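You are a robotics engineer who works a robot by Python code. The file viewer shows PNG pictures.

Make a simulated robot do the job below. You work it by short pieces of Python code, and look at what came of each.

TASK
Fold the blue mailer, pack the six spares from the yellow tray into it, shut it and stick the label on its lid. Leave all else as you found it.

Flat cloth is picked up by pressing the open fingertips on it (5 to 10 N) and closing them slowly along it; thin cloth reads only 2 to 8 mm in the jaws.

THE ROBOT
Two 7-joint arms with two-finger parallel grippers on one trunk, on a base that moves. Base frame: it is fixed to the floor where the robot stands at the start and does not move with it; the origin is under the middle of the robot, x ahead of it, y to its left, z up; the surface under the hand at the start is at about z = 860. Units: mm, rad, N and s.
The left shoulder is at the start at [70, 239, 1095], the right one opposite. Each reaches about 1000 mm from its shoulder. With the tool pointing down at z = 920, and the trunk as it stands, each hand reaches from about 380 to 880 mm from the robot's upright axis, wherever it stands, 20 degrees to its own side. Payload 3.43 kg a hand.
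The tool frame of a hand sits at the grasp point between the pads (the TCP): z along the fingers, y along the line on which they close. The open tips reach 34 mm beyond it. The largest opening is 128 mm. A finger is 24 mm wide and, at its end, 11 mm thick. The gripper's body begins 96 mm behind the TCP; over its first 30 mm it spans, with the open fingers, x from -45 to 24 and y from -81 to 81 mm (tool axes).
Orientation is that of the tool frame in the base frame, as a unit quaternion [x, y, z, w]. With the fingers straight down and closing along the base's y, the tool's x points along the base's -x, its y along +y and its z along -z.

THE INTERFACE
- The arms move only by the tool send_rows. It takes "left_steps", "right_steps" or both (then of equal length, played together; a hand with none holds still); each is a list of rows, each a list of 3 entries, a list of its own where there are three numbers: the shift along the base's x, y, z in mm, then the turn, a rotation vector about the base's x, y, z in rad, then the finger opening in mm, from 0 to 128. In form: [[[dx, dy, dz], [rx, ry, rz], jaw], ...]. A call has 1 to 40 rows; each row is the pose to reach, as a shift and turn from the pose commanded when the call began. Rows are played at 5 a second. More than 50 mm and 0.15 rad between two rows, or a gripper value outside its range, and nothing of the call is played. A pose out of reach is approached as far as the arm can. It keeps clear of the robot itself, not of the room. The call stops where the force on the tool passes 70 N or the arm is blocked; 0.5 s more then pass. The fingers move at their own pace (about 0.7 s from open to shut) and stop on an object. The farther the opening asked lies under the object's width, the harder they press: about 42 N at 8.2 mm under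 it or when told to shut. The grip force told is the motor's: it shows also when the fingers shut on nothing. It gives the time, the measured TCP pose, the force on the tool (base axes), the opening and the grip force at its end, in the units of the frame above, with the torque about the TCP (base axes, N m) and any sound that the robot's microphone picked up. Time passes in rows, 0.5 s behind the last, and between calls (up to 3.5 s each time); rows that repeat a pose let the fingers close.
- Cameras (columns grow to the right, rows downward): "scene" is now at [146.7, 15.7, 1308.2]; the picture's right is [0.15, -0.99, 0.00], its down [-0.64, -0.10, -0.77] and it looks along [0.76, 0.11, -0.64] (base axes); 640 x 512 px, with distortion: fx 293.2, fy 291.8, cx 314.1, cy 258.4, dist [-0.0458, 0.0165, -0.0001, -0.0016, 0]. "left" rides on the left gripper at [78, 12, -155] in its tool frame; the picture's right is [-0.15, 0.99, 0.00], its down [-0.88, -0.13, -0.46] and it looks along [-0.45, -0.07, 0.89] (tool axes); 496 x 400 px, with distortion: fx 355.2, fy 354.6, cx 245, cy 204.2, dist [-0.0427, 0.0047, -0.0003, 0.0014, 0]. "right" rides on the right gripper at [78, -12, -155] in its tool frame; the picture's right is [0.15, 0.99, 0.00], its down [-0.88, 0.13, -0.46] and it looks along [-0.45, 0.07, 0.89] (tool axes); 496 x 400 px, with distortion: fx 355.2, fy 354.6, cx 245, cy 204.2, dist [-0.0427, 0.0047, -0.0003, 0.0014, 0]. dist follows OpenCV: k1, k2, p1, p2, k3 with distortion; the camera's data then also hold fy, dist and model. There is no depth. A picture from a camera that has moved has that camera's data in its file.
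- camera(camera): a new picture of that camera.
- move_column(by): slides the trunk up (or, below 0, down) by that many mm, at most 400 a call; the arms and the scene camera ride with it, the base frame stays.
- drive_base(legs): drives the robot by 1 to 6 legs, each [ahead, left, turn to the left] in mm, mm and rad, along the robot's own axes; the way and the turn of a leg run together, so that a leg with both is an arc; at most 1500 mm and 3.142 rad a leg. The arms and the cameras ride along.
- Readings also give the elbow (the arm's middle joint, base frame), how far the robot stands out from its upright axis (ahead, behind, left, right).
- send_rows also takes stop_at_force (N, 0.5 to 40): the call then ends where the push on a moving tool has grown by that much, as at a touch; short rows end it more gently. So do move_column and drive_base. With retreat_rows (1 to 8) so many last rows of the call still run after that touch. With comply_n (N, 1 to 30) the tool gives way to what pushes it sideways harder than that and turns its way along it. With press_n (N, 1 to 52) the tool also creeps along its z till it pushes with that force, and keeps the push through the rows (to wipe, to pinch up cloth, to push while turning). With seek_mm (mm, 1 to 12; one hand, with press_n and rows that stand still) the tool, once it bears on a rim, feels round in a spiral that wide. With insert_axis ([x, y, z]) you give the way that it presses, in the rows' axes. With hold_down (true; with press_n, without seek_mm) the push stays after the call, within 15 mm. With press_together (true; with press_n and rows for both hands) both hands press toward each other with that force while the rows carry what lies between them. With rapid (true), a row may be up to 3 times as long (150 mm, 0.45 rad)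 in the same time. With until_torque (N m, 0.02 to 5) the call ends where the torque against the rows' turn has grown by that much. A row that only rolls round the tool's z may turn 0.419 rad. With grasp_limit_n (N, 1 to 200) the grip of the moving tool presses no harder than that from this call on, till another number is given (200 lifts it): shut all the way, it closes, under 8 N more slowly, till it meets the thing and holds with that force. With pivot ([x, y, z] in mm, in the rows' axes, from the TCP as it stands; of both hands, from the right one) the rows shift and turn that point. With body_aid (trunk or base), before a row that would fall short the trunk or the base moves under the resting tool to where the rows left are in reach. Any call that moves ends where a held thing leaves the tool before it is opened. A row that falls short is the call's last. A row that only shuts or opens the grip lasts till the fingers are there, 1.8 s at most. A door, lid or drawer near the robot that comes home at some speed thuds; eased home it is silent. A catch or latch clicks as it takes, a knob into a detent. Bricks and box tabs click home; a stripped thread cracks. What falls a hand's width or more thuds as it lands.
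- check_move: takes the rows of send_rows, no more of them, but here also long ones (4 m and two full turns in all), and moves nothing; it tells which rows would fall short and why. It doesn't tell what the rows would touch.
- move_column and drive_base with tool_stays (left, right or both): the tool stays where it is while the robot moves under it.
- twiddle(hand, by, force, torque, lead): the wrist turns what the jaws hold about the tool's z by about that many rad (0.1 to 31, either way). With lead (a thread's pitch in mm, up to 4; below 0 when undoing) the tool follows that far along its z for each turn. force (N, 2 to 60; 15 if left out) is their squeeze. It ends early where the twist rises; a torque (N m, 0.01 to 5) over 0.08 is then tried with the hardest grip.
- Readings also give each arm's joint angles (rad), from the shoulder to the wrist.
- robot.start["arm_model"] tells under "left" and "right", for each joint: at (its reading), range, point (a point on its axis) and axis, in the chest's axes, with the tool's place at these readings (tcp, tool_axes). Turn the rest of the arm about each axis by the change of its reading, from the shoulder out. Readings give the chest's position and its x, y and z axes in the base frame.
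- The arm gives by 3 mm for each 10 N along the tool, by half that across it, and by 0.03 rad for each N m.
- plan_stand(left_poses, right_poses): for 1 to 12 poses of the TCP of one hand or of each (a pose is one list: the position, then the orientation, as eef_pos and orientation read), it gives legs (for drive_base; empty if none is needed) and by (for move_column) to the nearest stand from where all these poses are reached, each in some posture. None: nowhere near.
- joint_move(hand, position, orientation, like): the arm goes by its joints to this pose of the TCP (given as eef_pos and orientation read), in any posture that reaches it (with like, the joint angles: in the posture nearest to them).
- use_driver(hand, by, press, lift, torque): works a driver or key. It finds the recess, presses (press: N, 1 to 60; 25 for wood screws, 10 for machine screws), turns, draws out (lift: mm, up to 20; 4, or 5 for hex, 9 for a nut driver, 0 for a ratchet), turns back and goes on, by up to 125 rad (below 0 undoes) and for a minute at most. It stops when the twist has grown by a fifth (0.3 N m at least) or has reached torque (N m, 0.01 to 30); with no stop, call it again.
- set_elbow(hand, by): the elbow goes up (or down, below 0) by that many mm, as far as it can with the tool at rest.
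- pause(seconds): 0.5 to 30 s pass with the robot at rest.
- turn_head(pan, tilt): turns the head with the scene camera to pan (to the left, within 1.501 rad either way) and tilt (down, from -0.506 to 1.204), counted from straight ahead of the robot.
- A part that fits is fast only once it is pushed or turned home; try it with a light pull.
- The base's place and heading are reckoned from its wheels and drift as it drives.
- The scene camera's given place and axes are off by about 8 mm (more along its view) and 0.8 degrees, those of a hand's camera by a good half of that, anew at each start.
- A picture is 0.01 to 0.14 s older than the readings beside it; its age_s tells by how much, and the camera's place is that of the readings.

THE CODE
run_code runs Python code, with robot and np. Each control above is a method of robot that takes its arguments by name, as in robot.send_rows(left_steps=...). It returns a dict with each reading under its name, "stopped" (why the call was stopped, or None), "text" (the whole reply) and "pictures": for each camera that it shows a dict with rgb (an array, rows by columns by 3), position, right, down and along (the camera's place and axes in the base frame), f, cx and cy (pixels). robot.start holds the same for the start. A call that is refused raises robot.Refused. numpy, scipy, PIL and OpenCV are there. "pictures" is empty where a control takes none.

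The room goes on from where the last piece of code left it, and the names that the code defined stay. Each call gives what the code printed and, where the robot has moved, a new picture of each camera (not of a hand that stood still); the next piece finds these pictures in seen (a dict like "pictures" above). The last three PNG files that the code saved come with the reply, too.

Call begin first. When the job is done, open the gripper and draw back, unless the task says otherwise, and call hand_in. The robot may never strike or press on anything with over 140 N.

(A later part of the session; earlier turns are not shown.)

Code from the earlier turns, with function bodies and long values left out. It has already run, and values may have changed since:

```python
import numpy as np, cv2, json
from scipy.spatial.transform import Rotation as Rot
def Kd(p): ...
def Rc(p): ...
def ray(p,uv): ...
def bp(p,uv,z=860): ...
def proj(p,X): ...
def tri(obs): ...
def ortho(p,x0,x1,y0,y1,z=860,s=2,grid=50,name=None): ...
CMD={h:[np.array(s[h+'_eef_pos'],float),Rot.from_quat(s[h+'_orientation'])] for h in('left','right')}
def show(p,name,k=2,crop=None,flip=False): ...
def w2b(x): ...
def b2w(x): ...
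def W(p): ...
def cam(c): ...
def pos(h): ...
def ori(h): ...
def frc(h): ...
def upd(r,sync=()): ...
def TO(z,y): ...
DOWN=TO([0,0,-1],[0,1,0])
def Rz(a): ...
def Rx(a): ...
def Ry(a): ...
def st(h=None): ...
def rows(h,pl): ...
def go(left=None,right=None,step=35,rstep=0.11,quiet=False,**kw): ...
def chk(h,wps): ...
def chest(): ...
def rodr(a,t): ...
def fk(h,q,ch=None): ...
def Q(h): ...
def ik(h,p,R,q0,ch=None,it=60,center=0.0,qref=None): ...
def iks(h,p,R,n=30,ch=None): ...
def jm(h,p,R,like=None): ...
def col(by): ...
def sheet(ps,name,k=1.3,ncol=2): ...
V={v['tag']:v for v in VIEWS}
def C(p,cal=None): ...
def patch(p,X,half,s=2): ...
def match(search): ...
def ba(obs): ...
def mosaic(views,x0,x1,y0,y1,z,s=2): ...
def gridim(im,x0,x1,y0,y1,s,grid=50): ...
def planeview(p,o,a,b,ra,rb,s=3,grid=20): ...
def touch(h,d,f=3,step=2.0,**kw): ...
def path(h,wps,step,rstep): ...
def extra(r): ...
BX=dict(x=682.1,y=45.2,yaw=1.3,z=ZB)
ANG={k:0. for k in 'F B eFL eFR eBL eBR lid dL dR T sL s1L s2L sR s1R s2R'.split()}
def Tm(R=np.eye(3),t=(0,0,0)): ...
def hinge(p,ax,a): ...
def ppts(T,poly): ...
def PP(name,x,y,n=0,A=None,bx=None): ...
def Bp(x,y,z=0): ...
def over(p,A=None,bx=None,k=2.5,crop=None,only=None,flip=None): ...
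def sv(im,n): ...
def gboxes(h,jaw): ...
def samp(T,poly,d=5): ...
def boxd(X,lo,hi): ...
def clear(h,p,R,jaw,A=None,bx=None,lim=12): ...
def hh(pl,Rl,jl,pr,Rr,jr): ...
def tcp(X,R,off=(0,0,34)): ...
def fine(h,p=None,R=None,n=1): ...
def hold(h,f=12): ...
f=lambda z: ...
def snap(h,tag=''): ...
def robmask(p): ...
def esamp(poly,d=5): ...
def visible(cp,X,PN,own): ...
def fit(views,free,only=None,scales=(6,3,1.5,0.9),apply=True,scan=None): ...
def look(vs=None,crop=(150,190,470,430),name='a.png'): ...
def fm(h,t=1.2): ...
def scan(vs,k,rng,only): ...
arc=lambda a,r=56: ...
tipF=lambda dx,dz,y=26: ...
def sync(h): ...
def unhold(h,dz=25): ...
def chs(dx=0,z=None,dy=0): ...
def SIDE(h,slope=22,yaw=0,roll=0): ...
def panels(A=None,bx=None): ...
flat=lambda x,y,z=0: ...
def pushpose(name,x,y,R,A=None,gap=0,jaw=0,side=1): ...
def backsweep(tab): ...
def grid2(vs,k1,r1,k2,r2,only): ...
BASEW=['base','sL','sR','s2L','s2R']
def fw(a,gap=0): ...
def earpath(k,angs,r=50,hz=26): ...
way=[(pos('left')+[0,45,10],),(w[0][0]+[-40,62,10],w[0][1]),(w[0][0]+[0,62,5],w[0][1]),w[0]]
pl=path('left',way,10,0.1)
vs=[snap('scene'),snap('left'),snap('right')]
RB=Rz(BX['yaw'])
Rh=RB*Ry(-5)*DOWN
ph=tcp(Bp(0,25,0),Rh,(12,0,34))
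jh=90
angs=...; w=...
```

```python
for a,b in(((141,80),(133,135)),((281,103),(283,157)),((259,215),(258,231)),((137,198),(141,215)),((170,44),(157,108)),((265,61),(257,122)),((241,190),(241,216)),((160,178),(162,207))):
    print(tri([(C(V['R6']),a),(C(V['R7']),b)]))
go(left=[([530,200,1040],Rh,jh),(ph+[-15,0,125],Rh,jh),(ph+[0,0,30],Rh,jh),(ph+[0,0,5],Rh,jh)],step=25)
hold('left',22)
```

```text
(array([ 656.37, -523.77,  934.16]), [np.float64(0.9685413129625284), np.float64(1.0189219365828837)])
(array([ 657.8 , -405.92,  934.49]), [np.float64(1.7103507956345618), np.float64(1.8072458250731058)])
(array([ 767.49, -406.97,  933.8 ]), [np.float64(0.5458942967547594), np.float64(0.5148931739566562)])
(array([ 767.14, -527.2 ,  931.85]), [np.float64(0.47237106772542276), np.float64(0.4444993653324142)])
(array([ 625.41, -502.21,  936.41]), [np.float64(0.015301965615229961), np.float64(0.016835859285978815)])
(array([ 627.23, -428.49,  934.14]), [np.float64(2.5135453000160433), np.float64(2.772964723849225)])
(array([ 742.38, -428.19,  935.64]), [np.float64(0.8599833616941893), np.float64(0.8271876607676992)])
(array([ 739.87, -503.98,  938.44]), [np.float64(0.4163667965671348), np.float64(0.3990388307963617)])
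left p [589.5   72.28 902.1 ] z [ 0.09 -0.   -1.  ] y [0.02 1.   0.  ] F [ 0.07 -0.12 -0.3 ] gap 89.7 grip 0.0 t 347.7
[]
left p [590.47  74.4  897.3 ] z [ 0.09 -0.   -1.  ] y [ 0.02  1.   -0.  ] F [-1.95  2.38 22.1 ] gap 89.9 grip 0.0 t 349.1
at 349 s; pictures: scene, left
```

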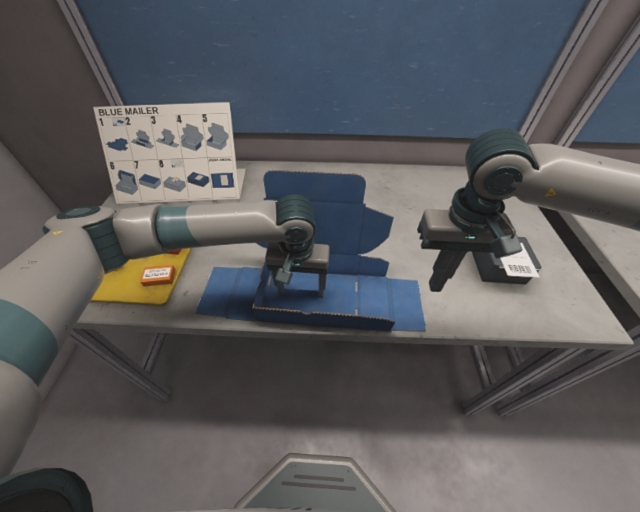

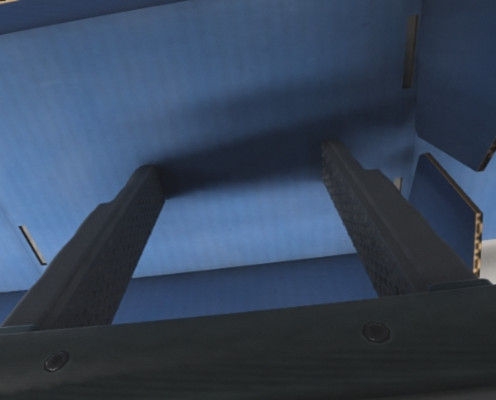

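```python
angs=[-15,0,20,40,60,80,100,120,138]
h,w=earpath('eFR',angs)
go(right=[(w[0][0]+[0,-10,80],w[0][1],0),w[0]],step=25)
go(right=w[1:],step=8)
go(right=w[7:2:-1],step=12,quiet=True)
vs=[snap('scene'),snap('left'),snap('right')];scan(vs,'eFR',np.arange(70,100,1),['eFR'])
angs=[-18,0,20,40,60,80,100,120,139]
h,w=earpath('eBR',angs)
way=[(pos('right')+[0,-45,10],),(w[0][0]+[-40,-62,10],w[0][1]),(w[0][0]+[0,-62,5],w[0][1]),w[0]]
pl=path('right',way,10,0.1);bad=[c for c in (clear('right',p,R,0,lim=8) for p,R,j in pl) if c];print(bad)
if not bad:
    go(right=way,step=20)
    go(right=w[1:],step=8);st('left')
    go(right=w[7:2:-1],step=12,quiet=True);upd(robot.pause(seconds=1.5))
vs=[snap('scene'),snap('left'),snap('right')];scan(vs,'eBR',np.arange(60,110,1),['eBR']);look(vs,crop=(170,150,450,360));
```

```text
right p [ 468.39 -129.36  919.2 ] z [ 0.11  0.46 -0.88] y [ 0.97 -0.23  0.  ] F [-0.06 -0.61  0.1 ] gap 0.0 grip 32.8 t 354.5
right p [549.12 -62.36 923.6 ] z [-0.07  0.46 -0.89] y [ 0.99  0.15 -0.  ] F [-0.04 -1.33 -0.1 ] gap 0.0 grip 32.8 t 359.4
eFR 88.0 score 36.9 median 12.3
[]
right p [ 694.35 -141.15  910.3 ] z [-0.04  0.77 -0.64] y [ 1.    0.05 -0.  ] F [-0.1   0.03  0.6 ] gap 0.0 grip 32.3 t 365.7
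   off target by 3.6 mm 0.006 rad
right p [607.52 -68.07 915.5 ] z [ 0.35  0.68 -0.64] y [ 0.89 -0.45 -0.  ] F [-0.09 -1.11  1.8 ] gap 0.0 grip 32.5 t 370.9
left p [590.54  74.28 897.3 ] z [ 0.09 -0.   -1.  ] y [ 0.02  1.   -0.  ] F [-1.06  1.84 21.1 ] gap 89.9 grip 0.0 t 370.9
eBR 88.0 score 46.1 median 21.3
at 375 s; pictures: scene, right, a.png
```

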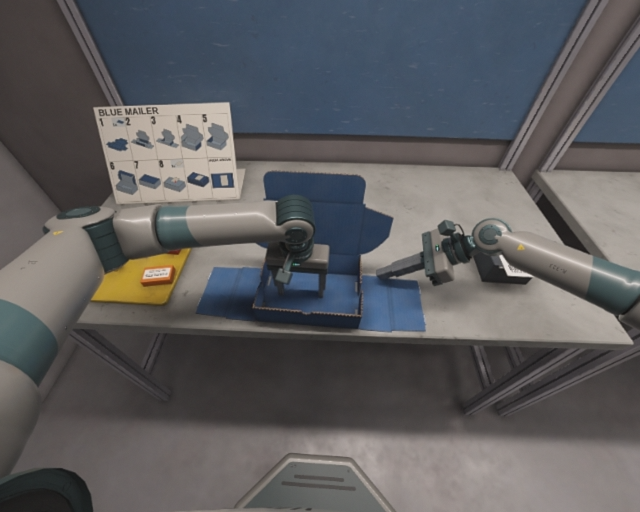

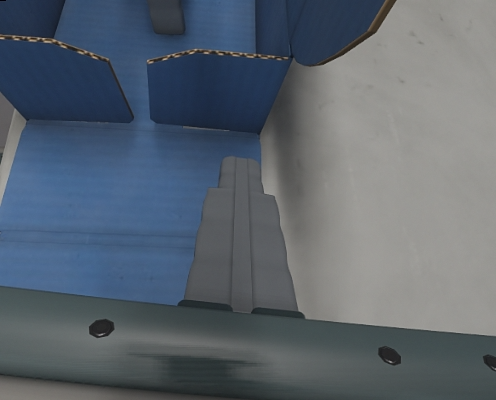

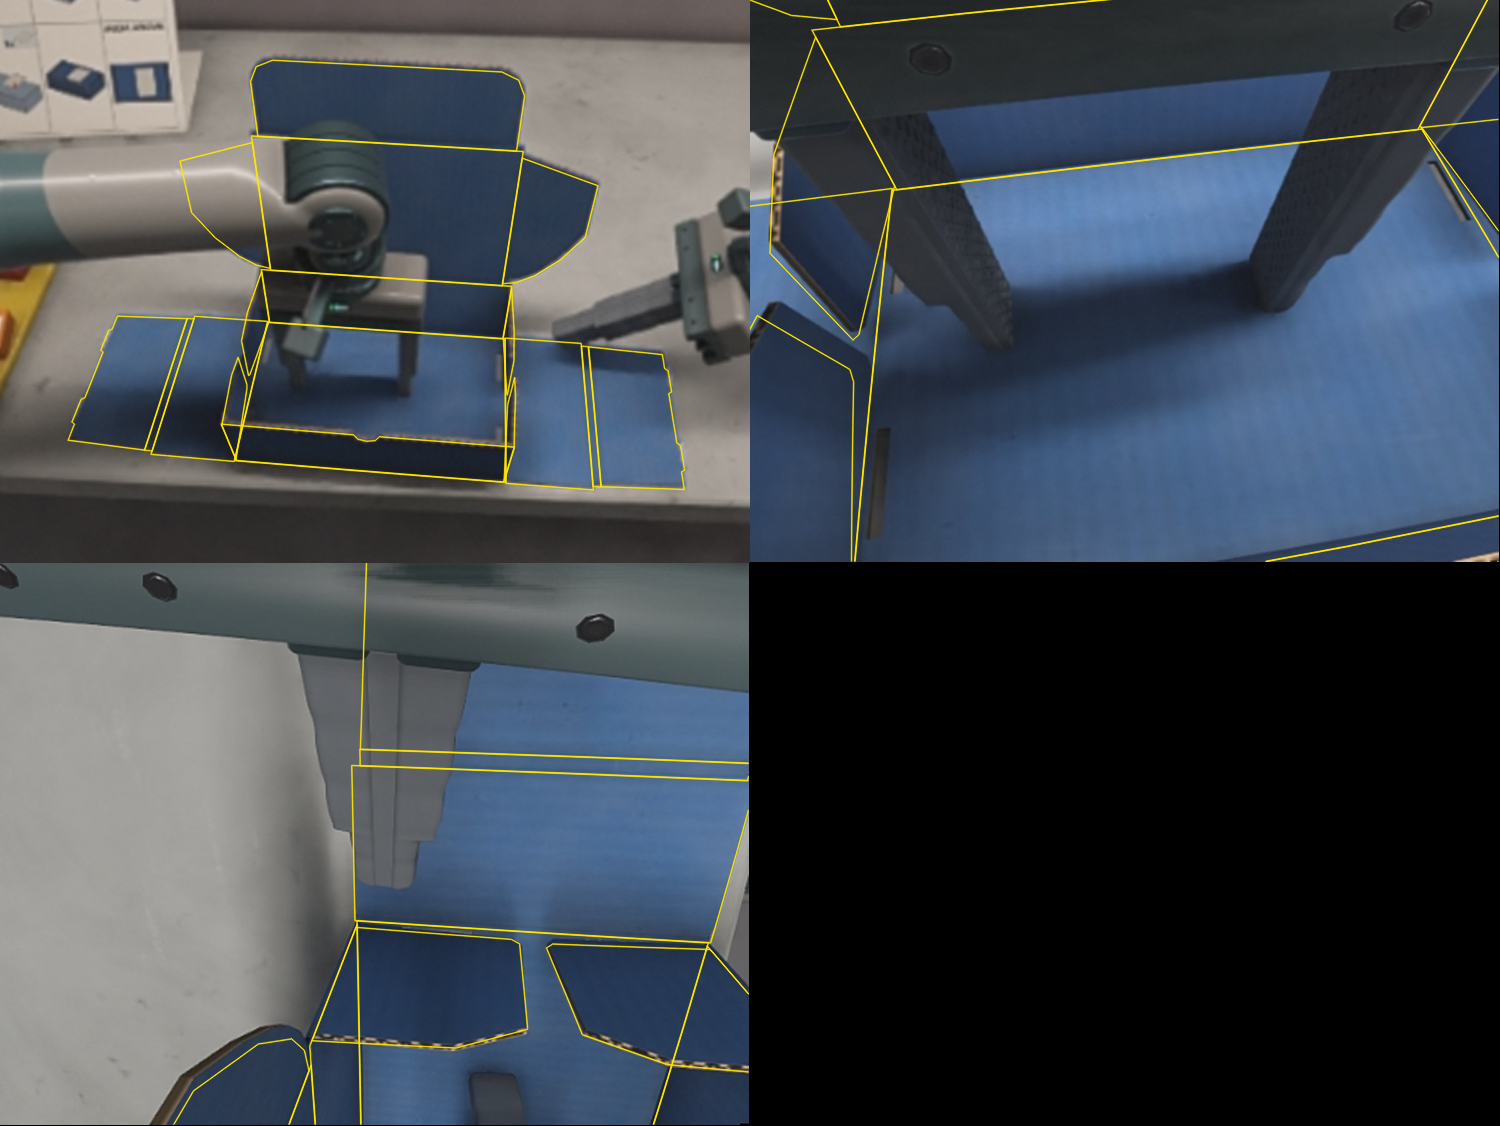

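```python
RB=Rz(BX['yaw']);ey=RB.apply([0,1,0])
jw=90
Rw=RB*Rx(4)*DOWN
pw=lambda y,z:tcp(Bp(-3,y,z),Rw,(0,-jw/2,34))
go(right=[(pos('right')+[-50,-70,70],),(pw(-284,90),Rw,jw),(pw(-284,4),Rw,jw)],step=25)
touch('right',[0,0,-12],2,0.8)
print(clear('right',pos('right'),ori('right'),jw))
CMD['right'][1]=ori('right')
p0=pos('right');go(right=[(p0+ey*5,)],step=2,quiet=True)
sync('right');p0=pos('right')
go(right=[(p0,None,None,10)],press_n=3.5,insert_axis=w2b(ey).tolist())
print('pad edge',RB.inv().apply(pos('right')+ori('right').apply([0,-jw/2,34])-Bp(0,0,0)))
```

```text
right p [ 574.66 -193.54  906.9 ] z [-0.    0.07 -1.  ] y [0.02 1.   0.07] F [-0.05 -0.19  0.5 ] gap 89.8 grip 0.0 t 380.9
STOPPED stopped in row 13 (right hand): the force on the tool changed by as much as was asked; the commanded pose now lies on the row's line, as far along as the tool got
right p [ 577.25 -193.92  898.4 ] z [-0.    0.07 -1.  ] y [0.02 1.   0.07] F [ 0.05 -0.22  1.  ] gap 89.8 grip 0.1 t 383.9
   off target by 6.4 mm 0.005 rad
{'sR': (4.3, 'f+'), 's1R': (4.6, 'f+'), 's2R': (8.1, 'f-'), 'table': (0.3, 'f-')}
right p [ 576.78 -184.79  898.2 ] z [-0.    0.07 -1.  ] y [0.02 1.   0.07] F [ 0.08 -2.81  0.7 ] gap 90.4 grip 0.5 t 387.2
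   off target by 4.6 mm 0.003 rad
pad edge [  -1.35 -275.01   -2.14]
at 387 s; pictures: scene, right
```

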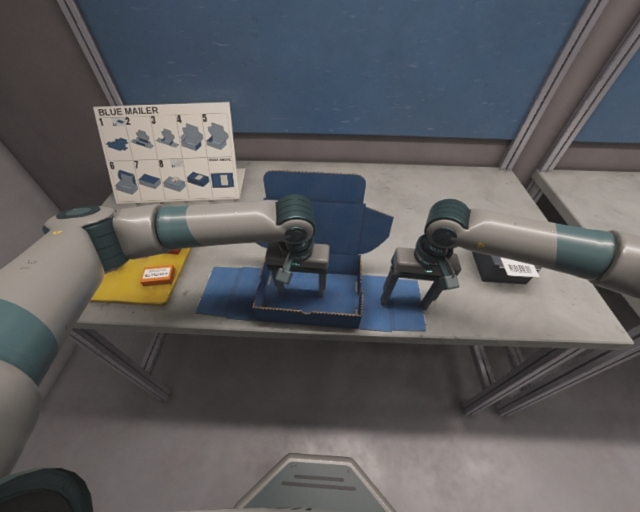

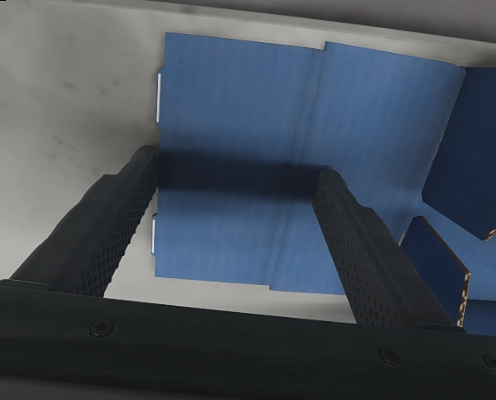

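```python
sync('right');R0=ori('right');X0=pos('right')+R0.apply([0,-jw/2,34])
wps=[]
for z in (1.5,4,7,10,14,18,22,26,30,35):
    R=Rot.from_rotvec(RB.apply([np.radians(z*0.3),0,0]))*R0
    wps.append((tcp(X0+ey*(150-np.sqrt(150**2-z*z))+[0,0,z],R,(0,-jw/2,34)),R))
go(right=wps,press_n=4.5,insert_axis=w2b(ey).tolist())
print('pad edge',RB.inv().apply(pos('right')+ori('right').apply([0,-jw/2,34])-Bp(0,0,0)))
vs=[snap('scene'),snap('left'),snap('right')];look(vs,crop=(220,190,460,370));
```

```text
right p [ 574.39 -185.6   939.4 ] z [ 0.    0.24 -0.97] y [0.02 0.97 0.24] F [ 0.35 -4.13 -0.6 ] gap 90.6 grip 1.7 t 389.7
   off target by 3.5 mm 0.005 rad
pad edge [  -3.78 -268.58   32.04]
at 390 s; pictures: scene, right, a.png
```

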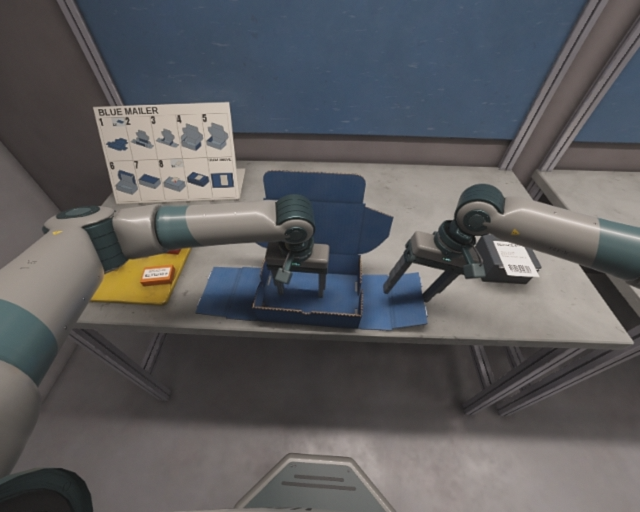

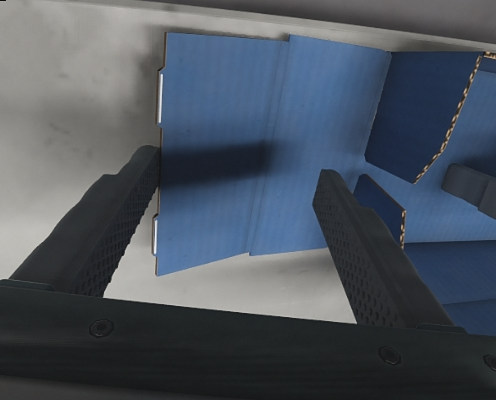

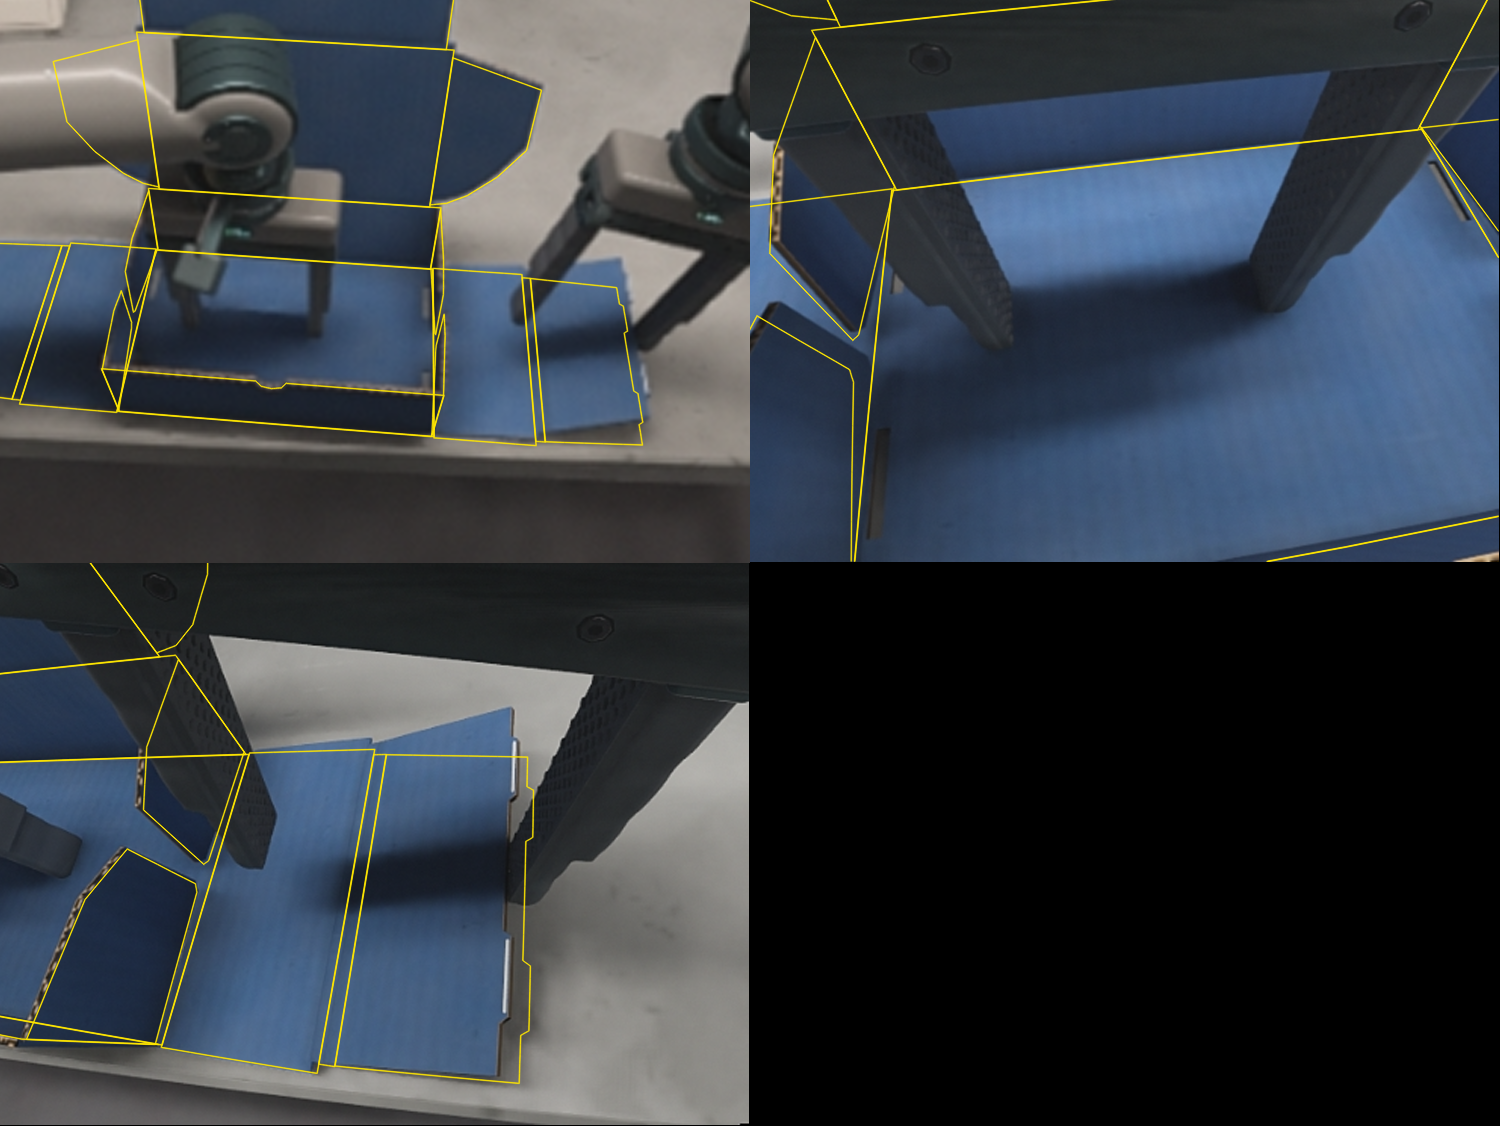

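```python
def wingpad(g,th,r,ph,jw,x=-3):
    R=RB*Rx(-g*ph)*DOWN
    X=Bp(x,g*(120.3+r*np.cos(np.radians(th))),r*np.sin(np.radians(th)))
    return tcp(X,R,(0,g*jw/2,34)),R
wtab=[(15,150,26),(19,148,38),(25,144,48),(33,138,52),(42,132,55),(55,128,55),(68,127,55),(80,127,55)]
w=[wingpad(-1,*t,jw) for t in wtab]
print([hh(pos('left'),ori('left'),jh,p,R,jw)[0] for p,R in w])
sync('right')
go(right=w[:4],step=8,rstep=0.06)
vs=[snap('scene'),snap('left'),snap('right')];ANG.update(sR=28,s1R=6,s2R=6);look(vs,crop=(220,190,460,370),name='b.png')
go(right=w[4:],step=8,rstep=0.06)
vs=[snap('scene'),snap('left'),snap('right')];ANG.update(sR=76,s1R=6,s2R=6);look(vs,crop=(220,190,460,370));
```

```text
[139.9, 143.0, 144.4, 135.1, 121.7, 97.6, 75.1, 55.3]
right p [ 575.24 -188.62  994.3 ] z [ 0.02  0.79 -0.61] y [0.01 0.61 0.79] F [ 0.14 -1.8  -0.7 ] gap 90.2 grip 0.3 t 392.9
right p [ 577.93  -96.83 1045.8 ] z [ 0.02  0.82 -0.57] y [0.01 0.57 0.82] F [-0.15 -1.72 -0.4 ] gap 90.1 grip 0.6 t 396.4
at 396 s; pictures: scene, right, b.png, a.png
```

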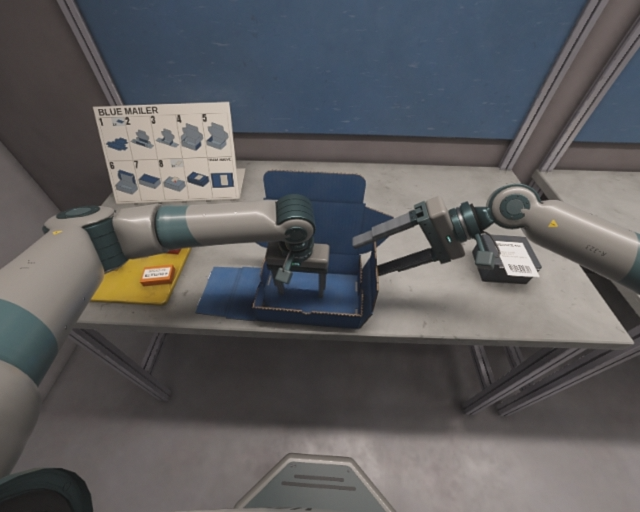

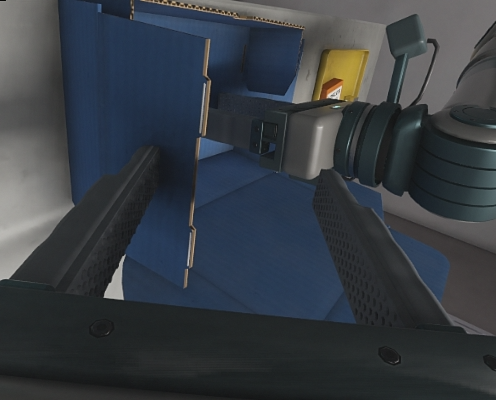

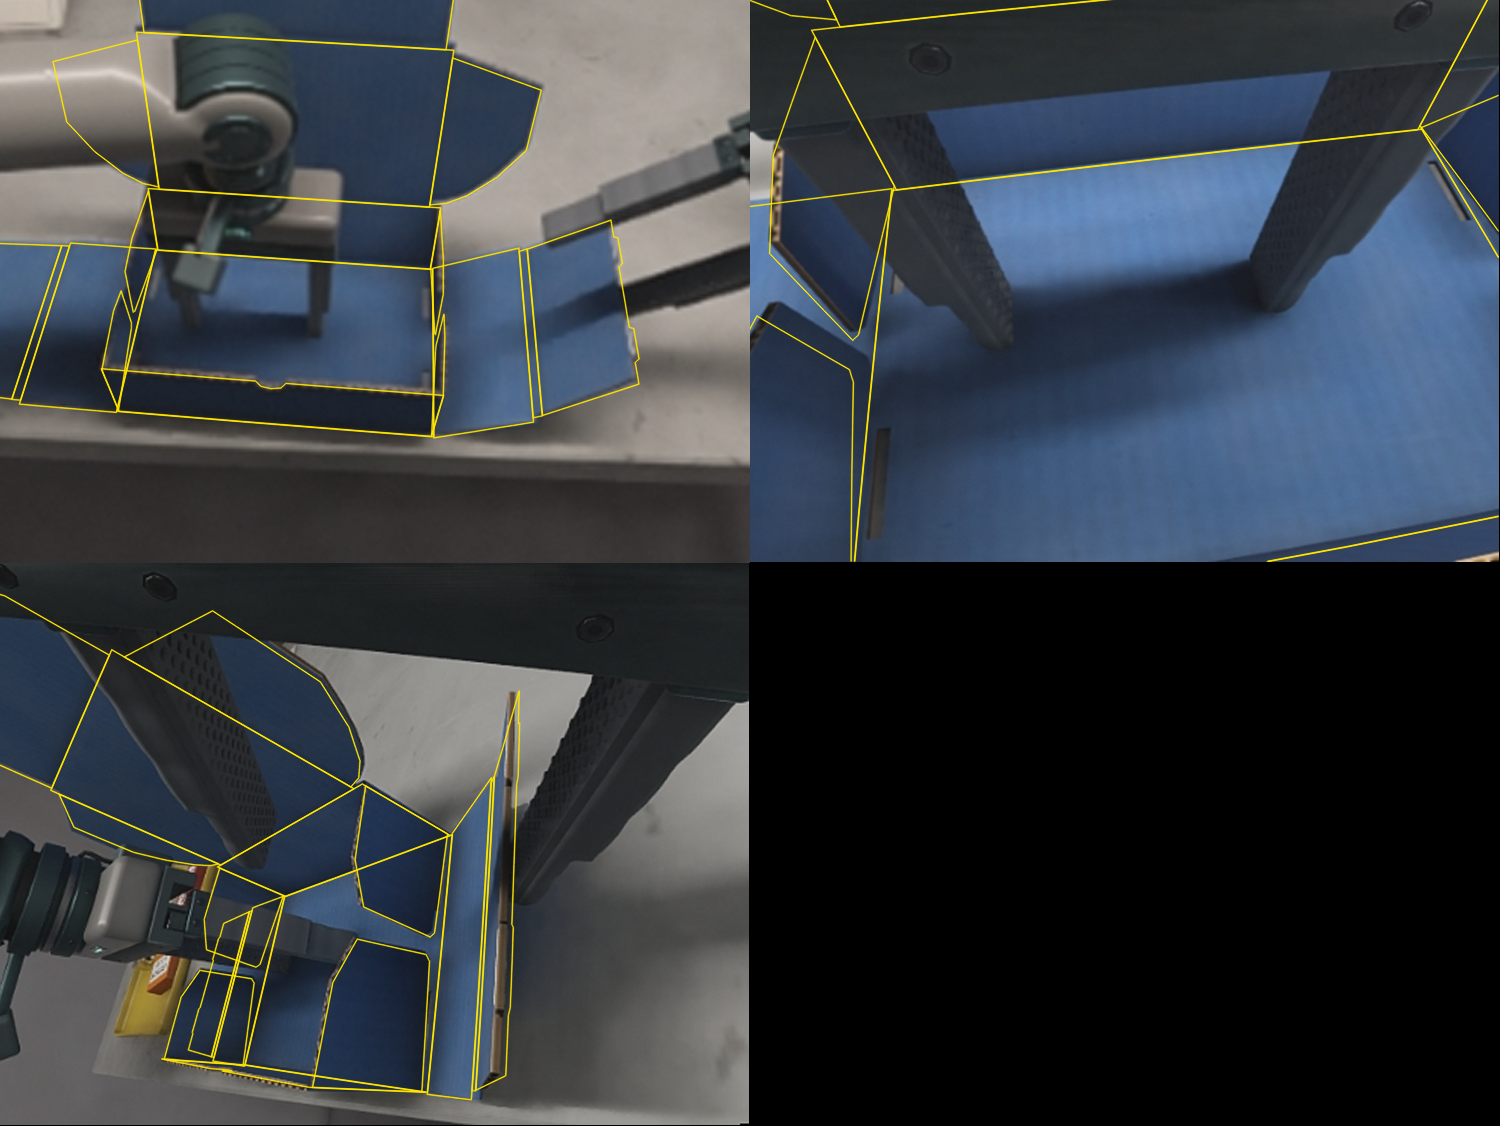

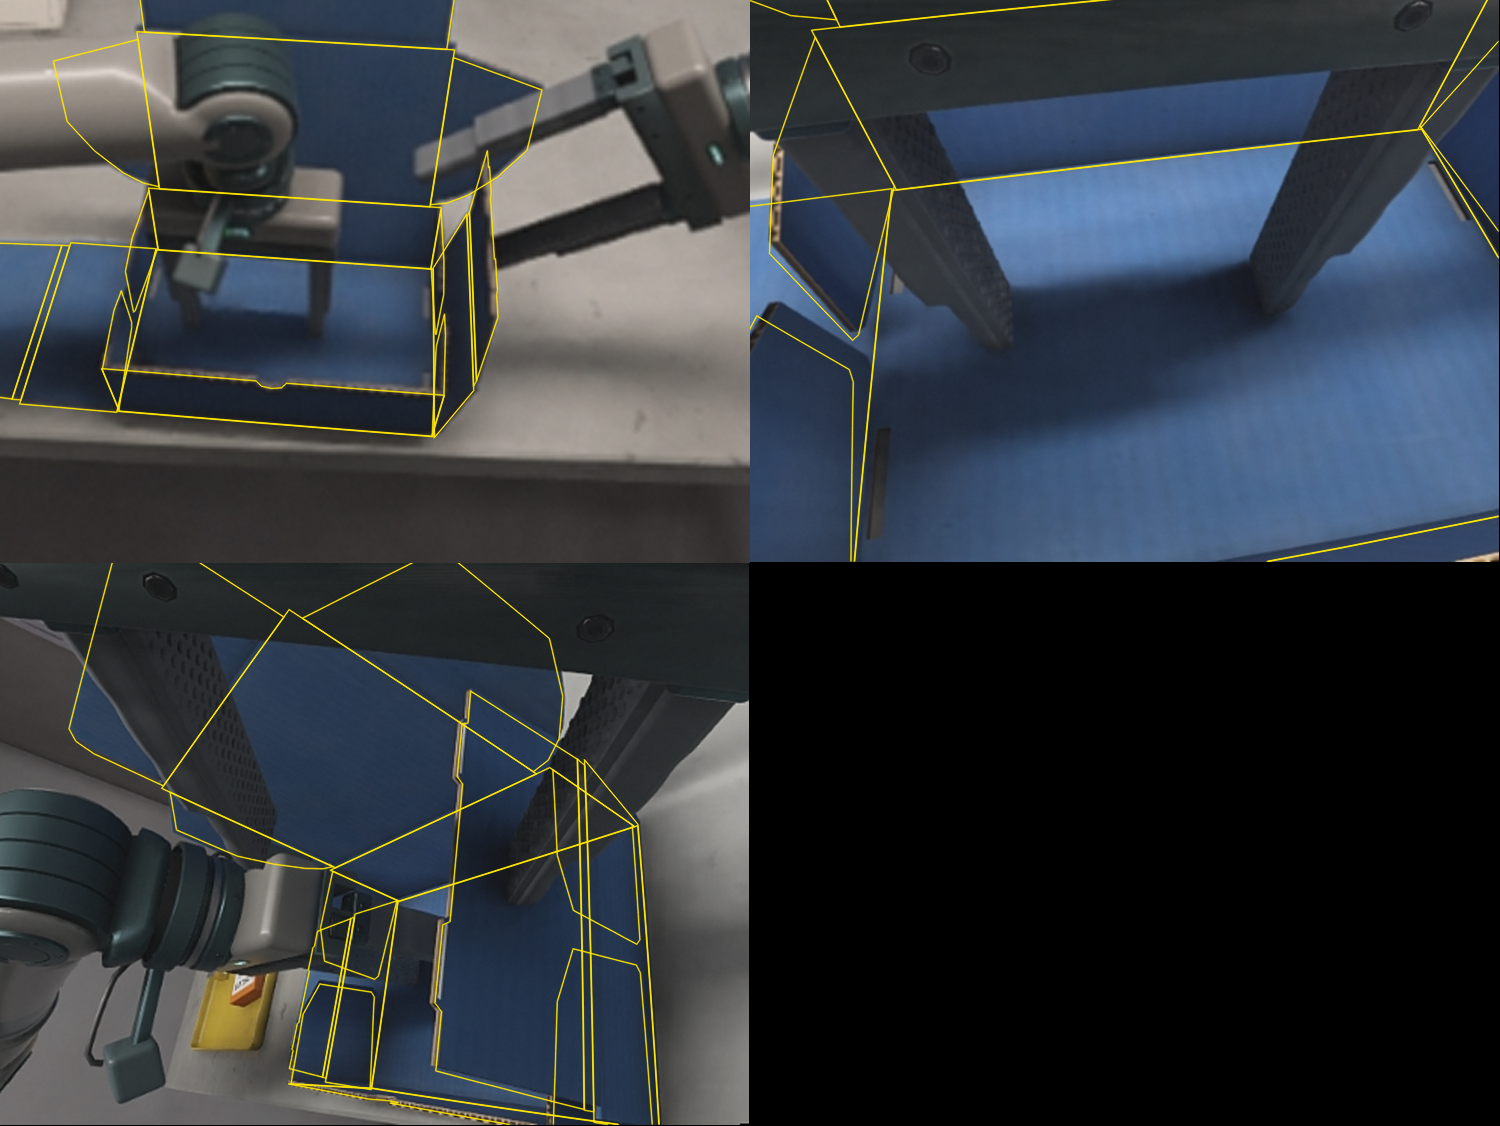

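```python
go(right=[w[6],w[5],w[4],wingpad(-1,35,175,55,jw)],step=12,rstep=0.06)
go(right=[(pos('right')+[0,-30,0],None,0)])
unhold('left',15)
Rh=RB*Ry(-5)*DOWN;jh=56;ph=tcp(Bp(0,58,0),Rh,(12,0,34))
go(left=[(ph+[0,0,14],Rh,jh,3),(ph+[0,0,5],Rh,jh)],step=15);hold('left',24)
vs=[snap('scene'),snap('left'),snap('right')]
ANG.update(s1R=0,s2R=0);scan(vs,'sR',np.arange(30,60,1),['sR','s2R'])
fit(vs,['x','y','yaw'],only=['base','sL','s2L','F','B','lid'],scales=(2,1.5,0.9));look(vs,crop=(200,170,460,365))
RB=Rz(BX['yaw'])
def uz(g,u,z,x=-3): return Bp(x,g*(120.3-u),z)
def rollC(rho,s):
    a=np.radians(rho);h2=np.array([0,74.5])+7*np.array([np.sin(a/2),np.cos(a/2)])
    return h2+s*np.array([np.sin(a),np.cos(a)])+1.5*np.array([-np.cos(a),np.sin(a)])
def two(g,O,I):
    d=np.array(I)-np.array(O);j=np.linalg.norm(d);R=RB*Rx(-g*np.degrees(np.arctan2(d[1],d[0])))*DOWN
    m=(np.array(O)+np.array(I))/2
    return tcp(uz(g,*m),R),R,j
for rho in(20,45,70,90,110,125):
    p,R,j=two(-1,(-2.5,45),rollC(rho,55));A=dict(sR=90,s1R=rho/2,s2R=rho/2)
    print(rho,p,round(j),clear('right',p,R,j,A,lim=15),hh(pos('left'),ori('left'),jh,p,R,j),clear('left',pos('left'),ori('left'),jh,A,lim=15))
chk('right',[two(-1,(-2.5,45),rollC(r_,55)) for r_ in(20,45,70,90,110,125)])
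```

```text
right p [ 574.2  -217.42 1020.6 ] z [ 0.02  0.82 -0.57] y [0.01 0.57 0.82] F [-0.54  1.08 -0.6 ] gap 89.6 grip 0.1 t 399.5
right p [ 574.05 -248.32 1020.9 ] z [ 0.02  0.82 -0.57] y [0.01 0.57 0.82] F [ 0.53 -0.35  0.5 ] gap 0.0 grip 32.8 t 400.5
left p [592.01 105.86 902.8 ] z [ 0.09 -0.   -1.  ] y [ 0.02  1.   -0.  ] F [ 0.77  0.93 -0.3 ] gap 56.1 grip 0.0 t 403.2
[]
left p [591.39 106.24 897.  ] z [ 0.09 -0.   -1.  ] y [ 0.02  1.   -0.  ] F [-2.4   3.43 24.9 ] gap 56.1 grip 0.5 t 404.6
sR 51.0 score 61.0 median 47.1
{'x': 584.6, 'y': 48.5, 'yaw': -1.2}
20 [578.44 -96.69 960.58] 91 {'eFR': (1.8, 'f-'), 'eBR': (2.0, 'f-'), 'sR': (2.7, 'f-'), 's2R': (1.2, 'f+')} (91.0, 'body', 'f+') {'base': (-0.9, 'f+'), 'table': (1.8, 'f+')}
45 [578.75 -82.26 963.12] 87 {'eFR': (1.8, 'f-'), 'eBR': (2.0, 'f-'), 'sR': (2.7, 'f-'), 's2R': (0.9, 'f+')} (66.2, 'body', 'f+') {'base': (-0.9, 'f+'), 'table': (1.8, 'f+')}
70 [579.04 -68.9  960.64] 80 {'eFR': (1.8, 'f-'), 'eBR': (2.0, 'f-'), 'sR': (2.7, 'f-'), 's2R': (0.6, 'f+')} (53.2, 'body', 'f+') {'base': (-0.9, 'f+'), 'table': (1.8, 'f+')}
90 [579.24 -59.92 955.84] 72 {'eFR': (1.8, 'f-'), 'eBR': (2.0, 'f-'), 'sR': (2.7, 'f-'), 's2R': (0.3, 'f+')} (58.1, 'body', 'f+') {'base': (-0.9, 'f+'), 'table': (1.8, 'f+')}
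110 [579.39 -52.73 949.31] 63 {'eFR': (1.8, 'f-'), 'eBR': (2.0, 'f-'), 'sR': (2.7, 'f-'), 's1R': (10.4, 'f-'), 's2R': (0.2, 'f+')} (53.3, 'body', 'f+u') {'base': (-0.9, 'f+'), 'table': (1.8, 'f+')}
125 [579.49 -48.38 943.57] 55 {'eFR': (1.8, 'f-'), 'eBR': (2.0, 'f-'), 'sR': (2.5, 'f-'), 's1R': (3.9, 'f-'), 's2R': (0.3, 'f+')} (27.3, 'body', 'body') {'base': (-0.9, 'f+'), 'table': (1.8, 'f+')}
every row is in reach
at 405 s; pictures: scene, right, left, a.png
```

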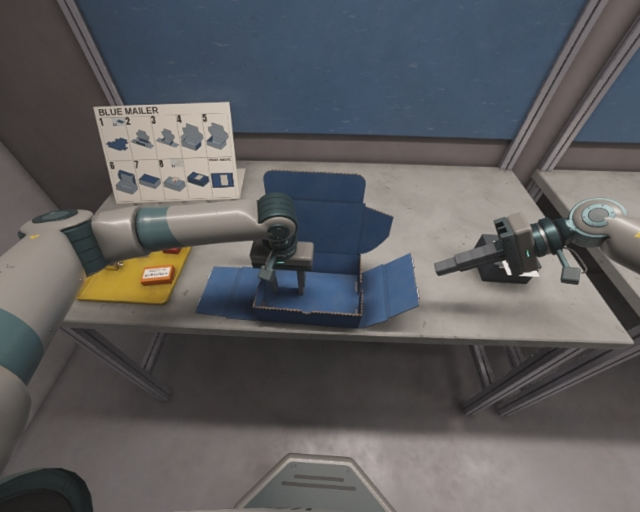

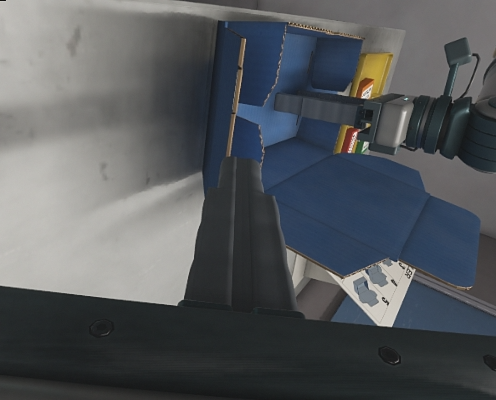

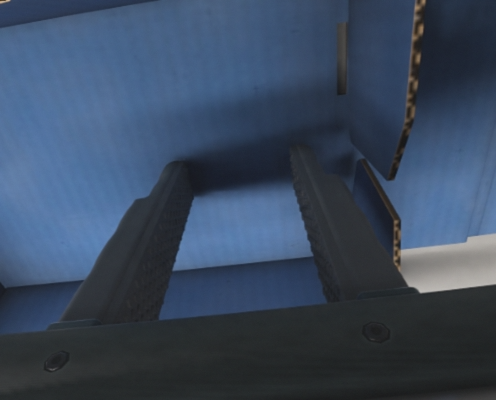

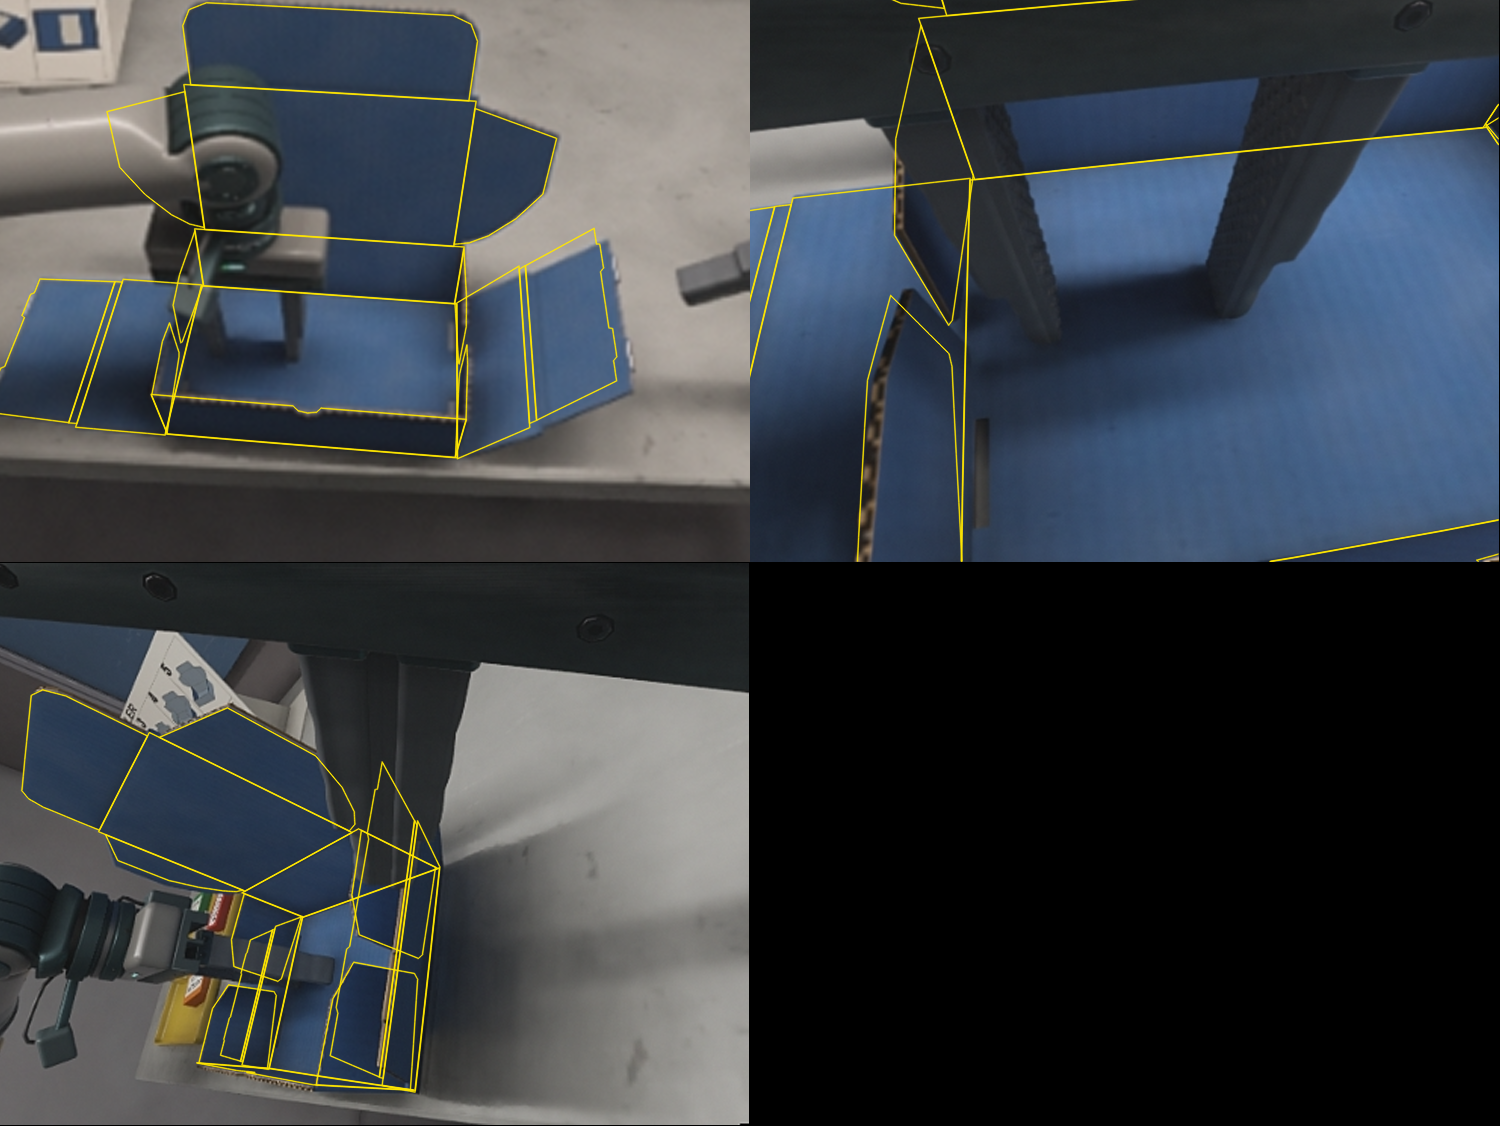

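```python
def wingup(g,rest=43):
    h='left' if g>0 else 'right';S='L' if g>0 else 'R';R=RB*Rx(-g*66)*DOWN
    pp=lambda th,rho,gap=0:pushpose('s2'+S,-3,g*(203.3+48),R,{'s'+S:th,'s1'+S:rho/2,'s2'+S:rho/2},gap)
    a=[(pp(rest-6,0,14)+RB.apply([0,g*45,10]),R,0),(pp(rest-6,0,8),R,0)]
    b=[(pp(th,rho),R,0) for th,rho in((rest,0),(55,5),(66,9),(76,12),(85,14))]
    p=b[-1][0];yy=R.apply([0,g,0])
    c=[(p+yy*j/2,R,j) for j in np.linspace(0,88,12)[1:]]
    return h,a,b,c
h,a,b,c=wingup(-1)
ANG['sR']=43
pl=path(h,a,10,0.1);print([x for x in (clear(h,p,R,0,lim=6) for p,R,j in pl) if x])
go(right=a,step=20);go(right=b,step=8);go(right=c,step=8)
w=[two(-1,(-14,46),rollC(14,55)),two(-1,(-6,45),rollC(20,55)),two(-1,(-3,45),rollC(28,55))]
go(right=[(p,R,91 if i<2 else 88) for i,(p,R,j) in enumerate(w)],step=4,rstep=0.04);print([x[2] for x in w])
ANG.update(sR=89,s1R=14,s2R=14)
vs=[snap('scene'),snap('left'),snap('right')];look(vs,crop=(240,190,460,355));st('left')
```

```text
[]
right p [ 576.77 -219.04  938.6 ] z [ 0.02  0.91 -0.4 ] y [0.   0.4  0.92] F [ 0.39 -0.1   0.8 ] gap 0.0 grip 32.4 t 406.5
right p [ 578.45 -107.73 1009.9 ] z [ 0.02  0.91 -0.4 ] y [0.01 0.4  0.91] F [-0.31 -1.16 -0.7 ] gap 0.0 grip 32.5 t 411.1
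right p [ 577.18 -124.15  968.8 ] z [ 0.02  0.92 -0.4 ] y [0.   0.4  0.92] F [ 0.75 -0.3   0.6 ] gap 88.7 grip 0.1 t 413.6
right p [579.07 -92.16 965.  ] z [ 0.02  0.95 -0.32] y [0.   0.32 0.95] F [-0.55 -2.85  0.5 ] gap 88.6 grip 0.0 t 416.2
[np.float64(93.08920894204945), np.float64(91.94645613085837), np.float64(90.40073662932546)]
left p [591.48 106.21 897.  ] z [ 0.09 -0.   -1.  ] y [ 0.02  1.   -0.  ] F [-1.75  3.16 22.9 ] gap 56.1 grip 0.3 t 416.2
at 416 s; pictures: scene, right, a.png
```

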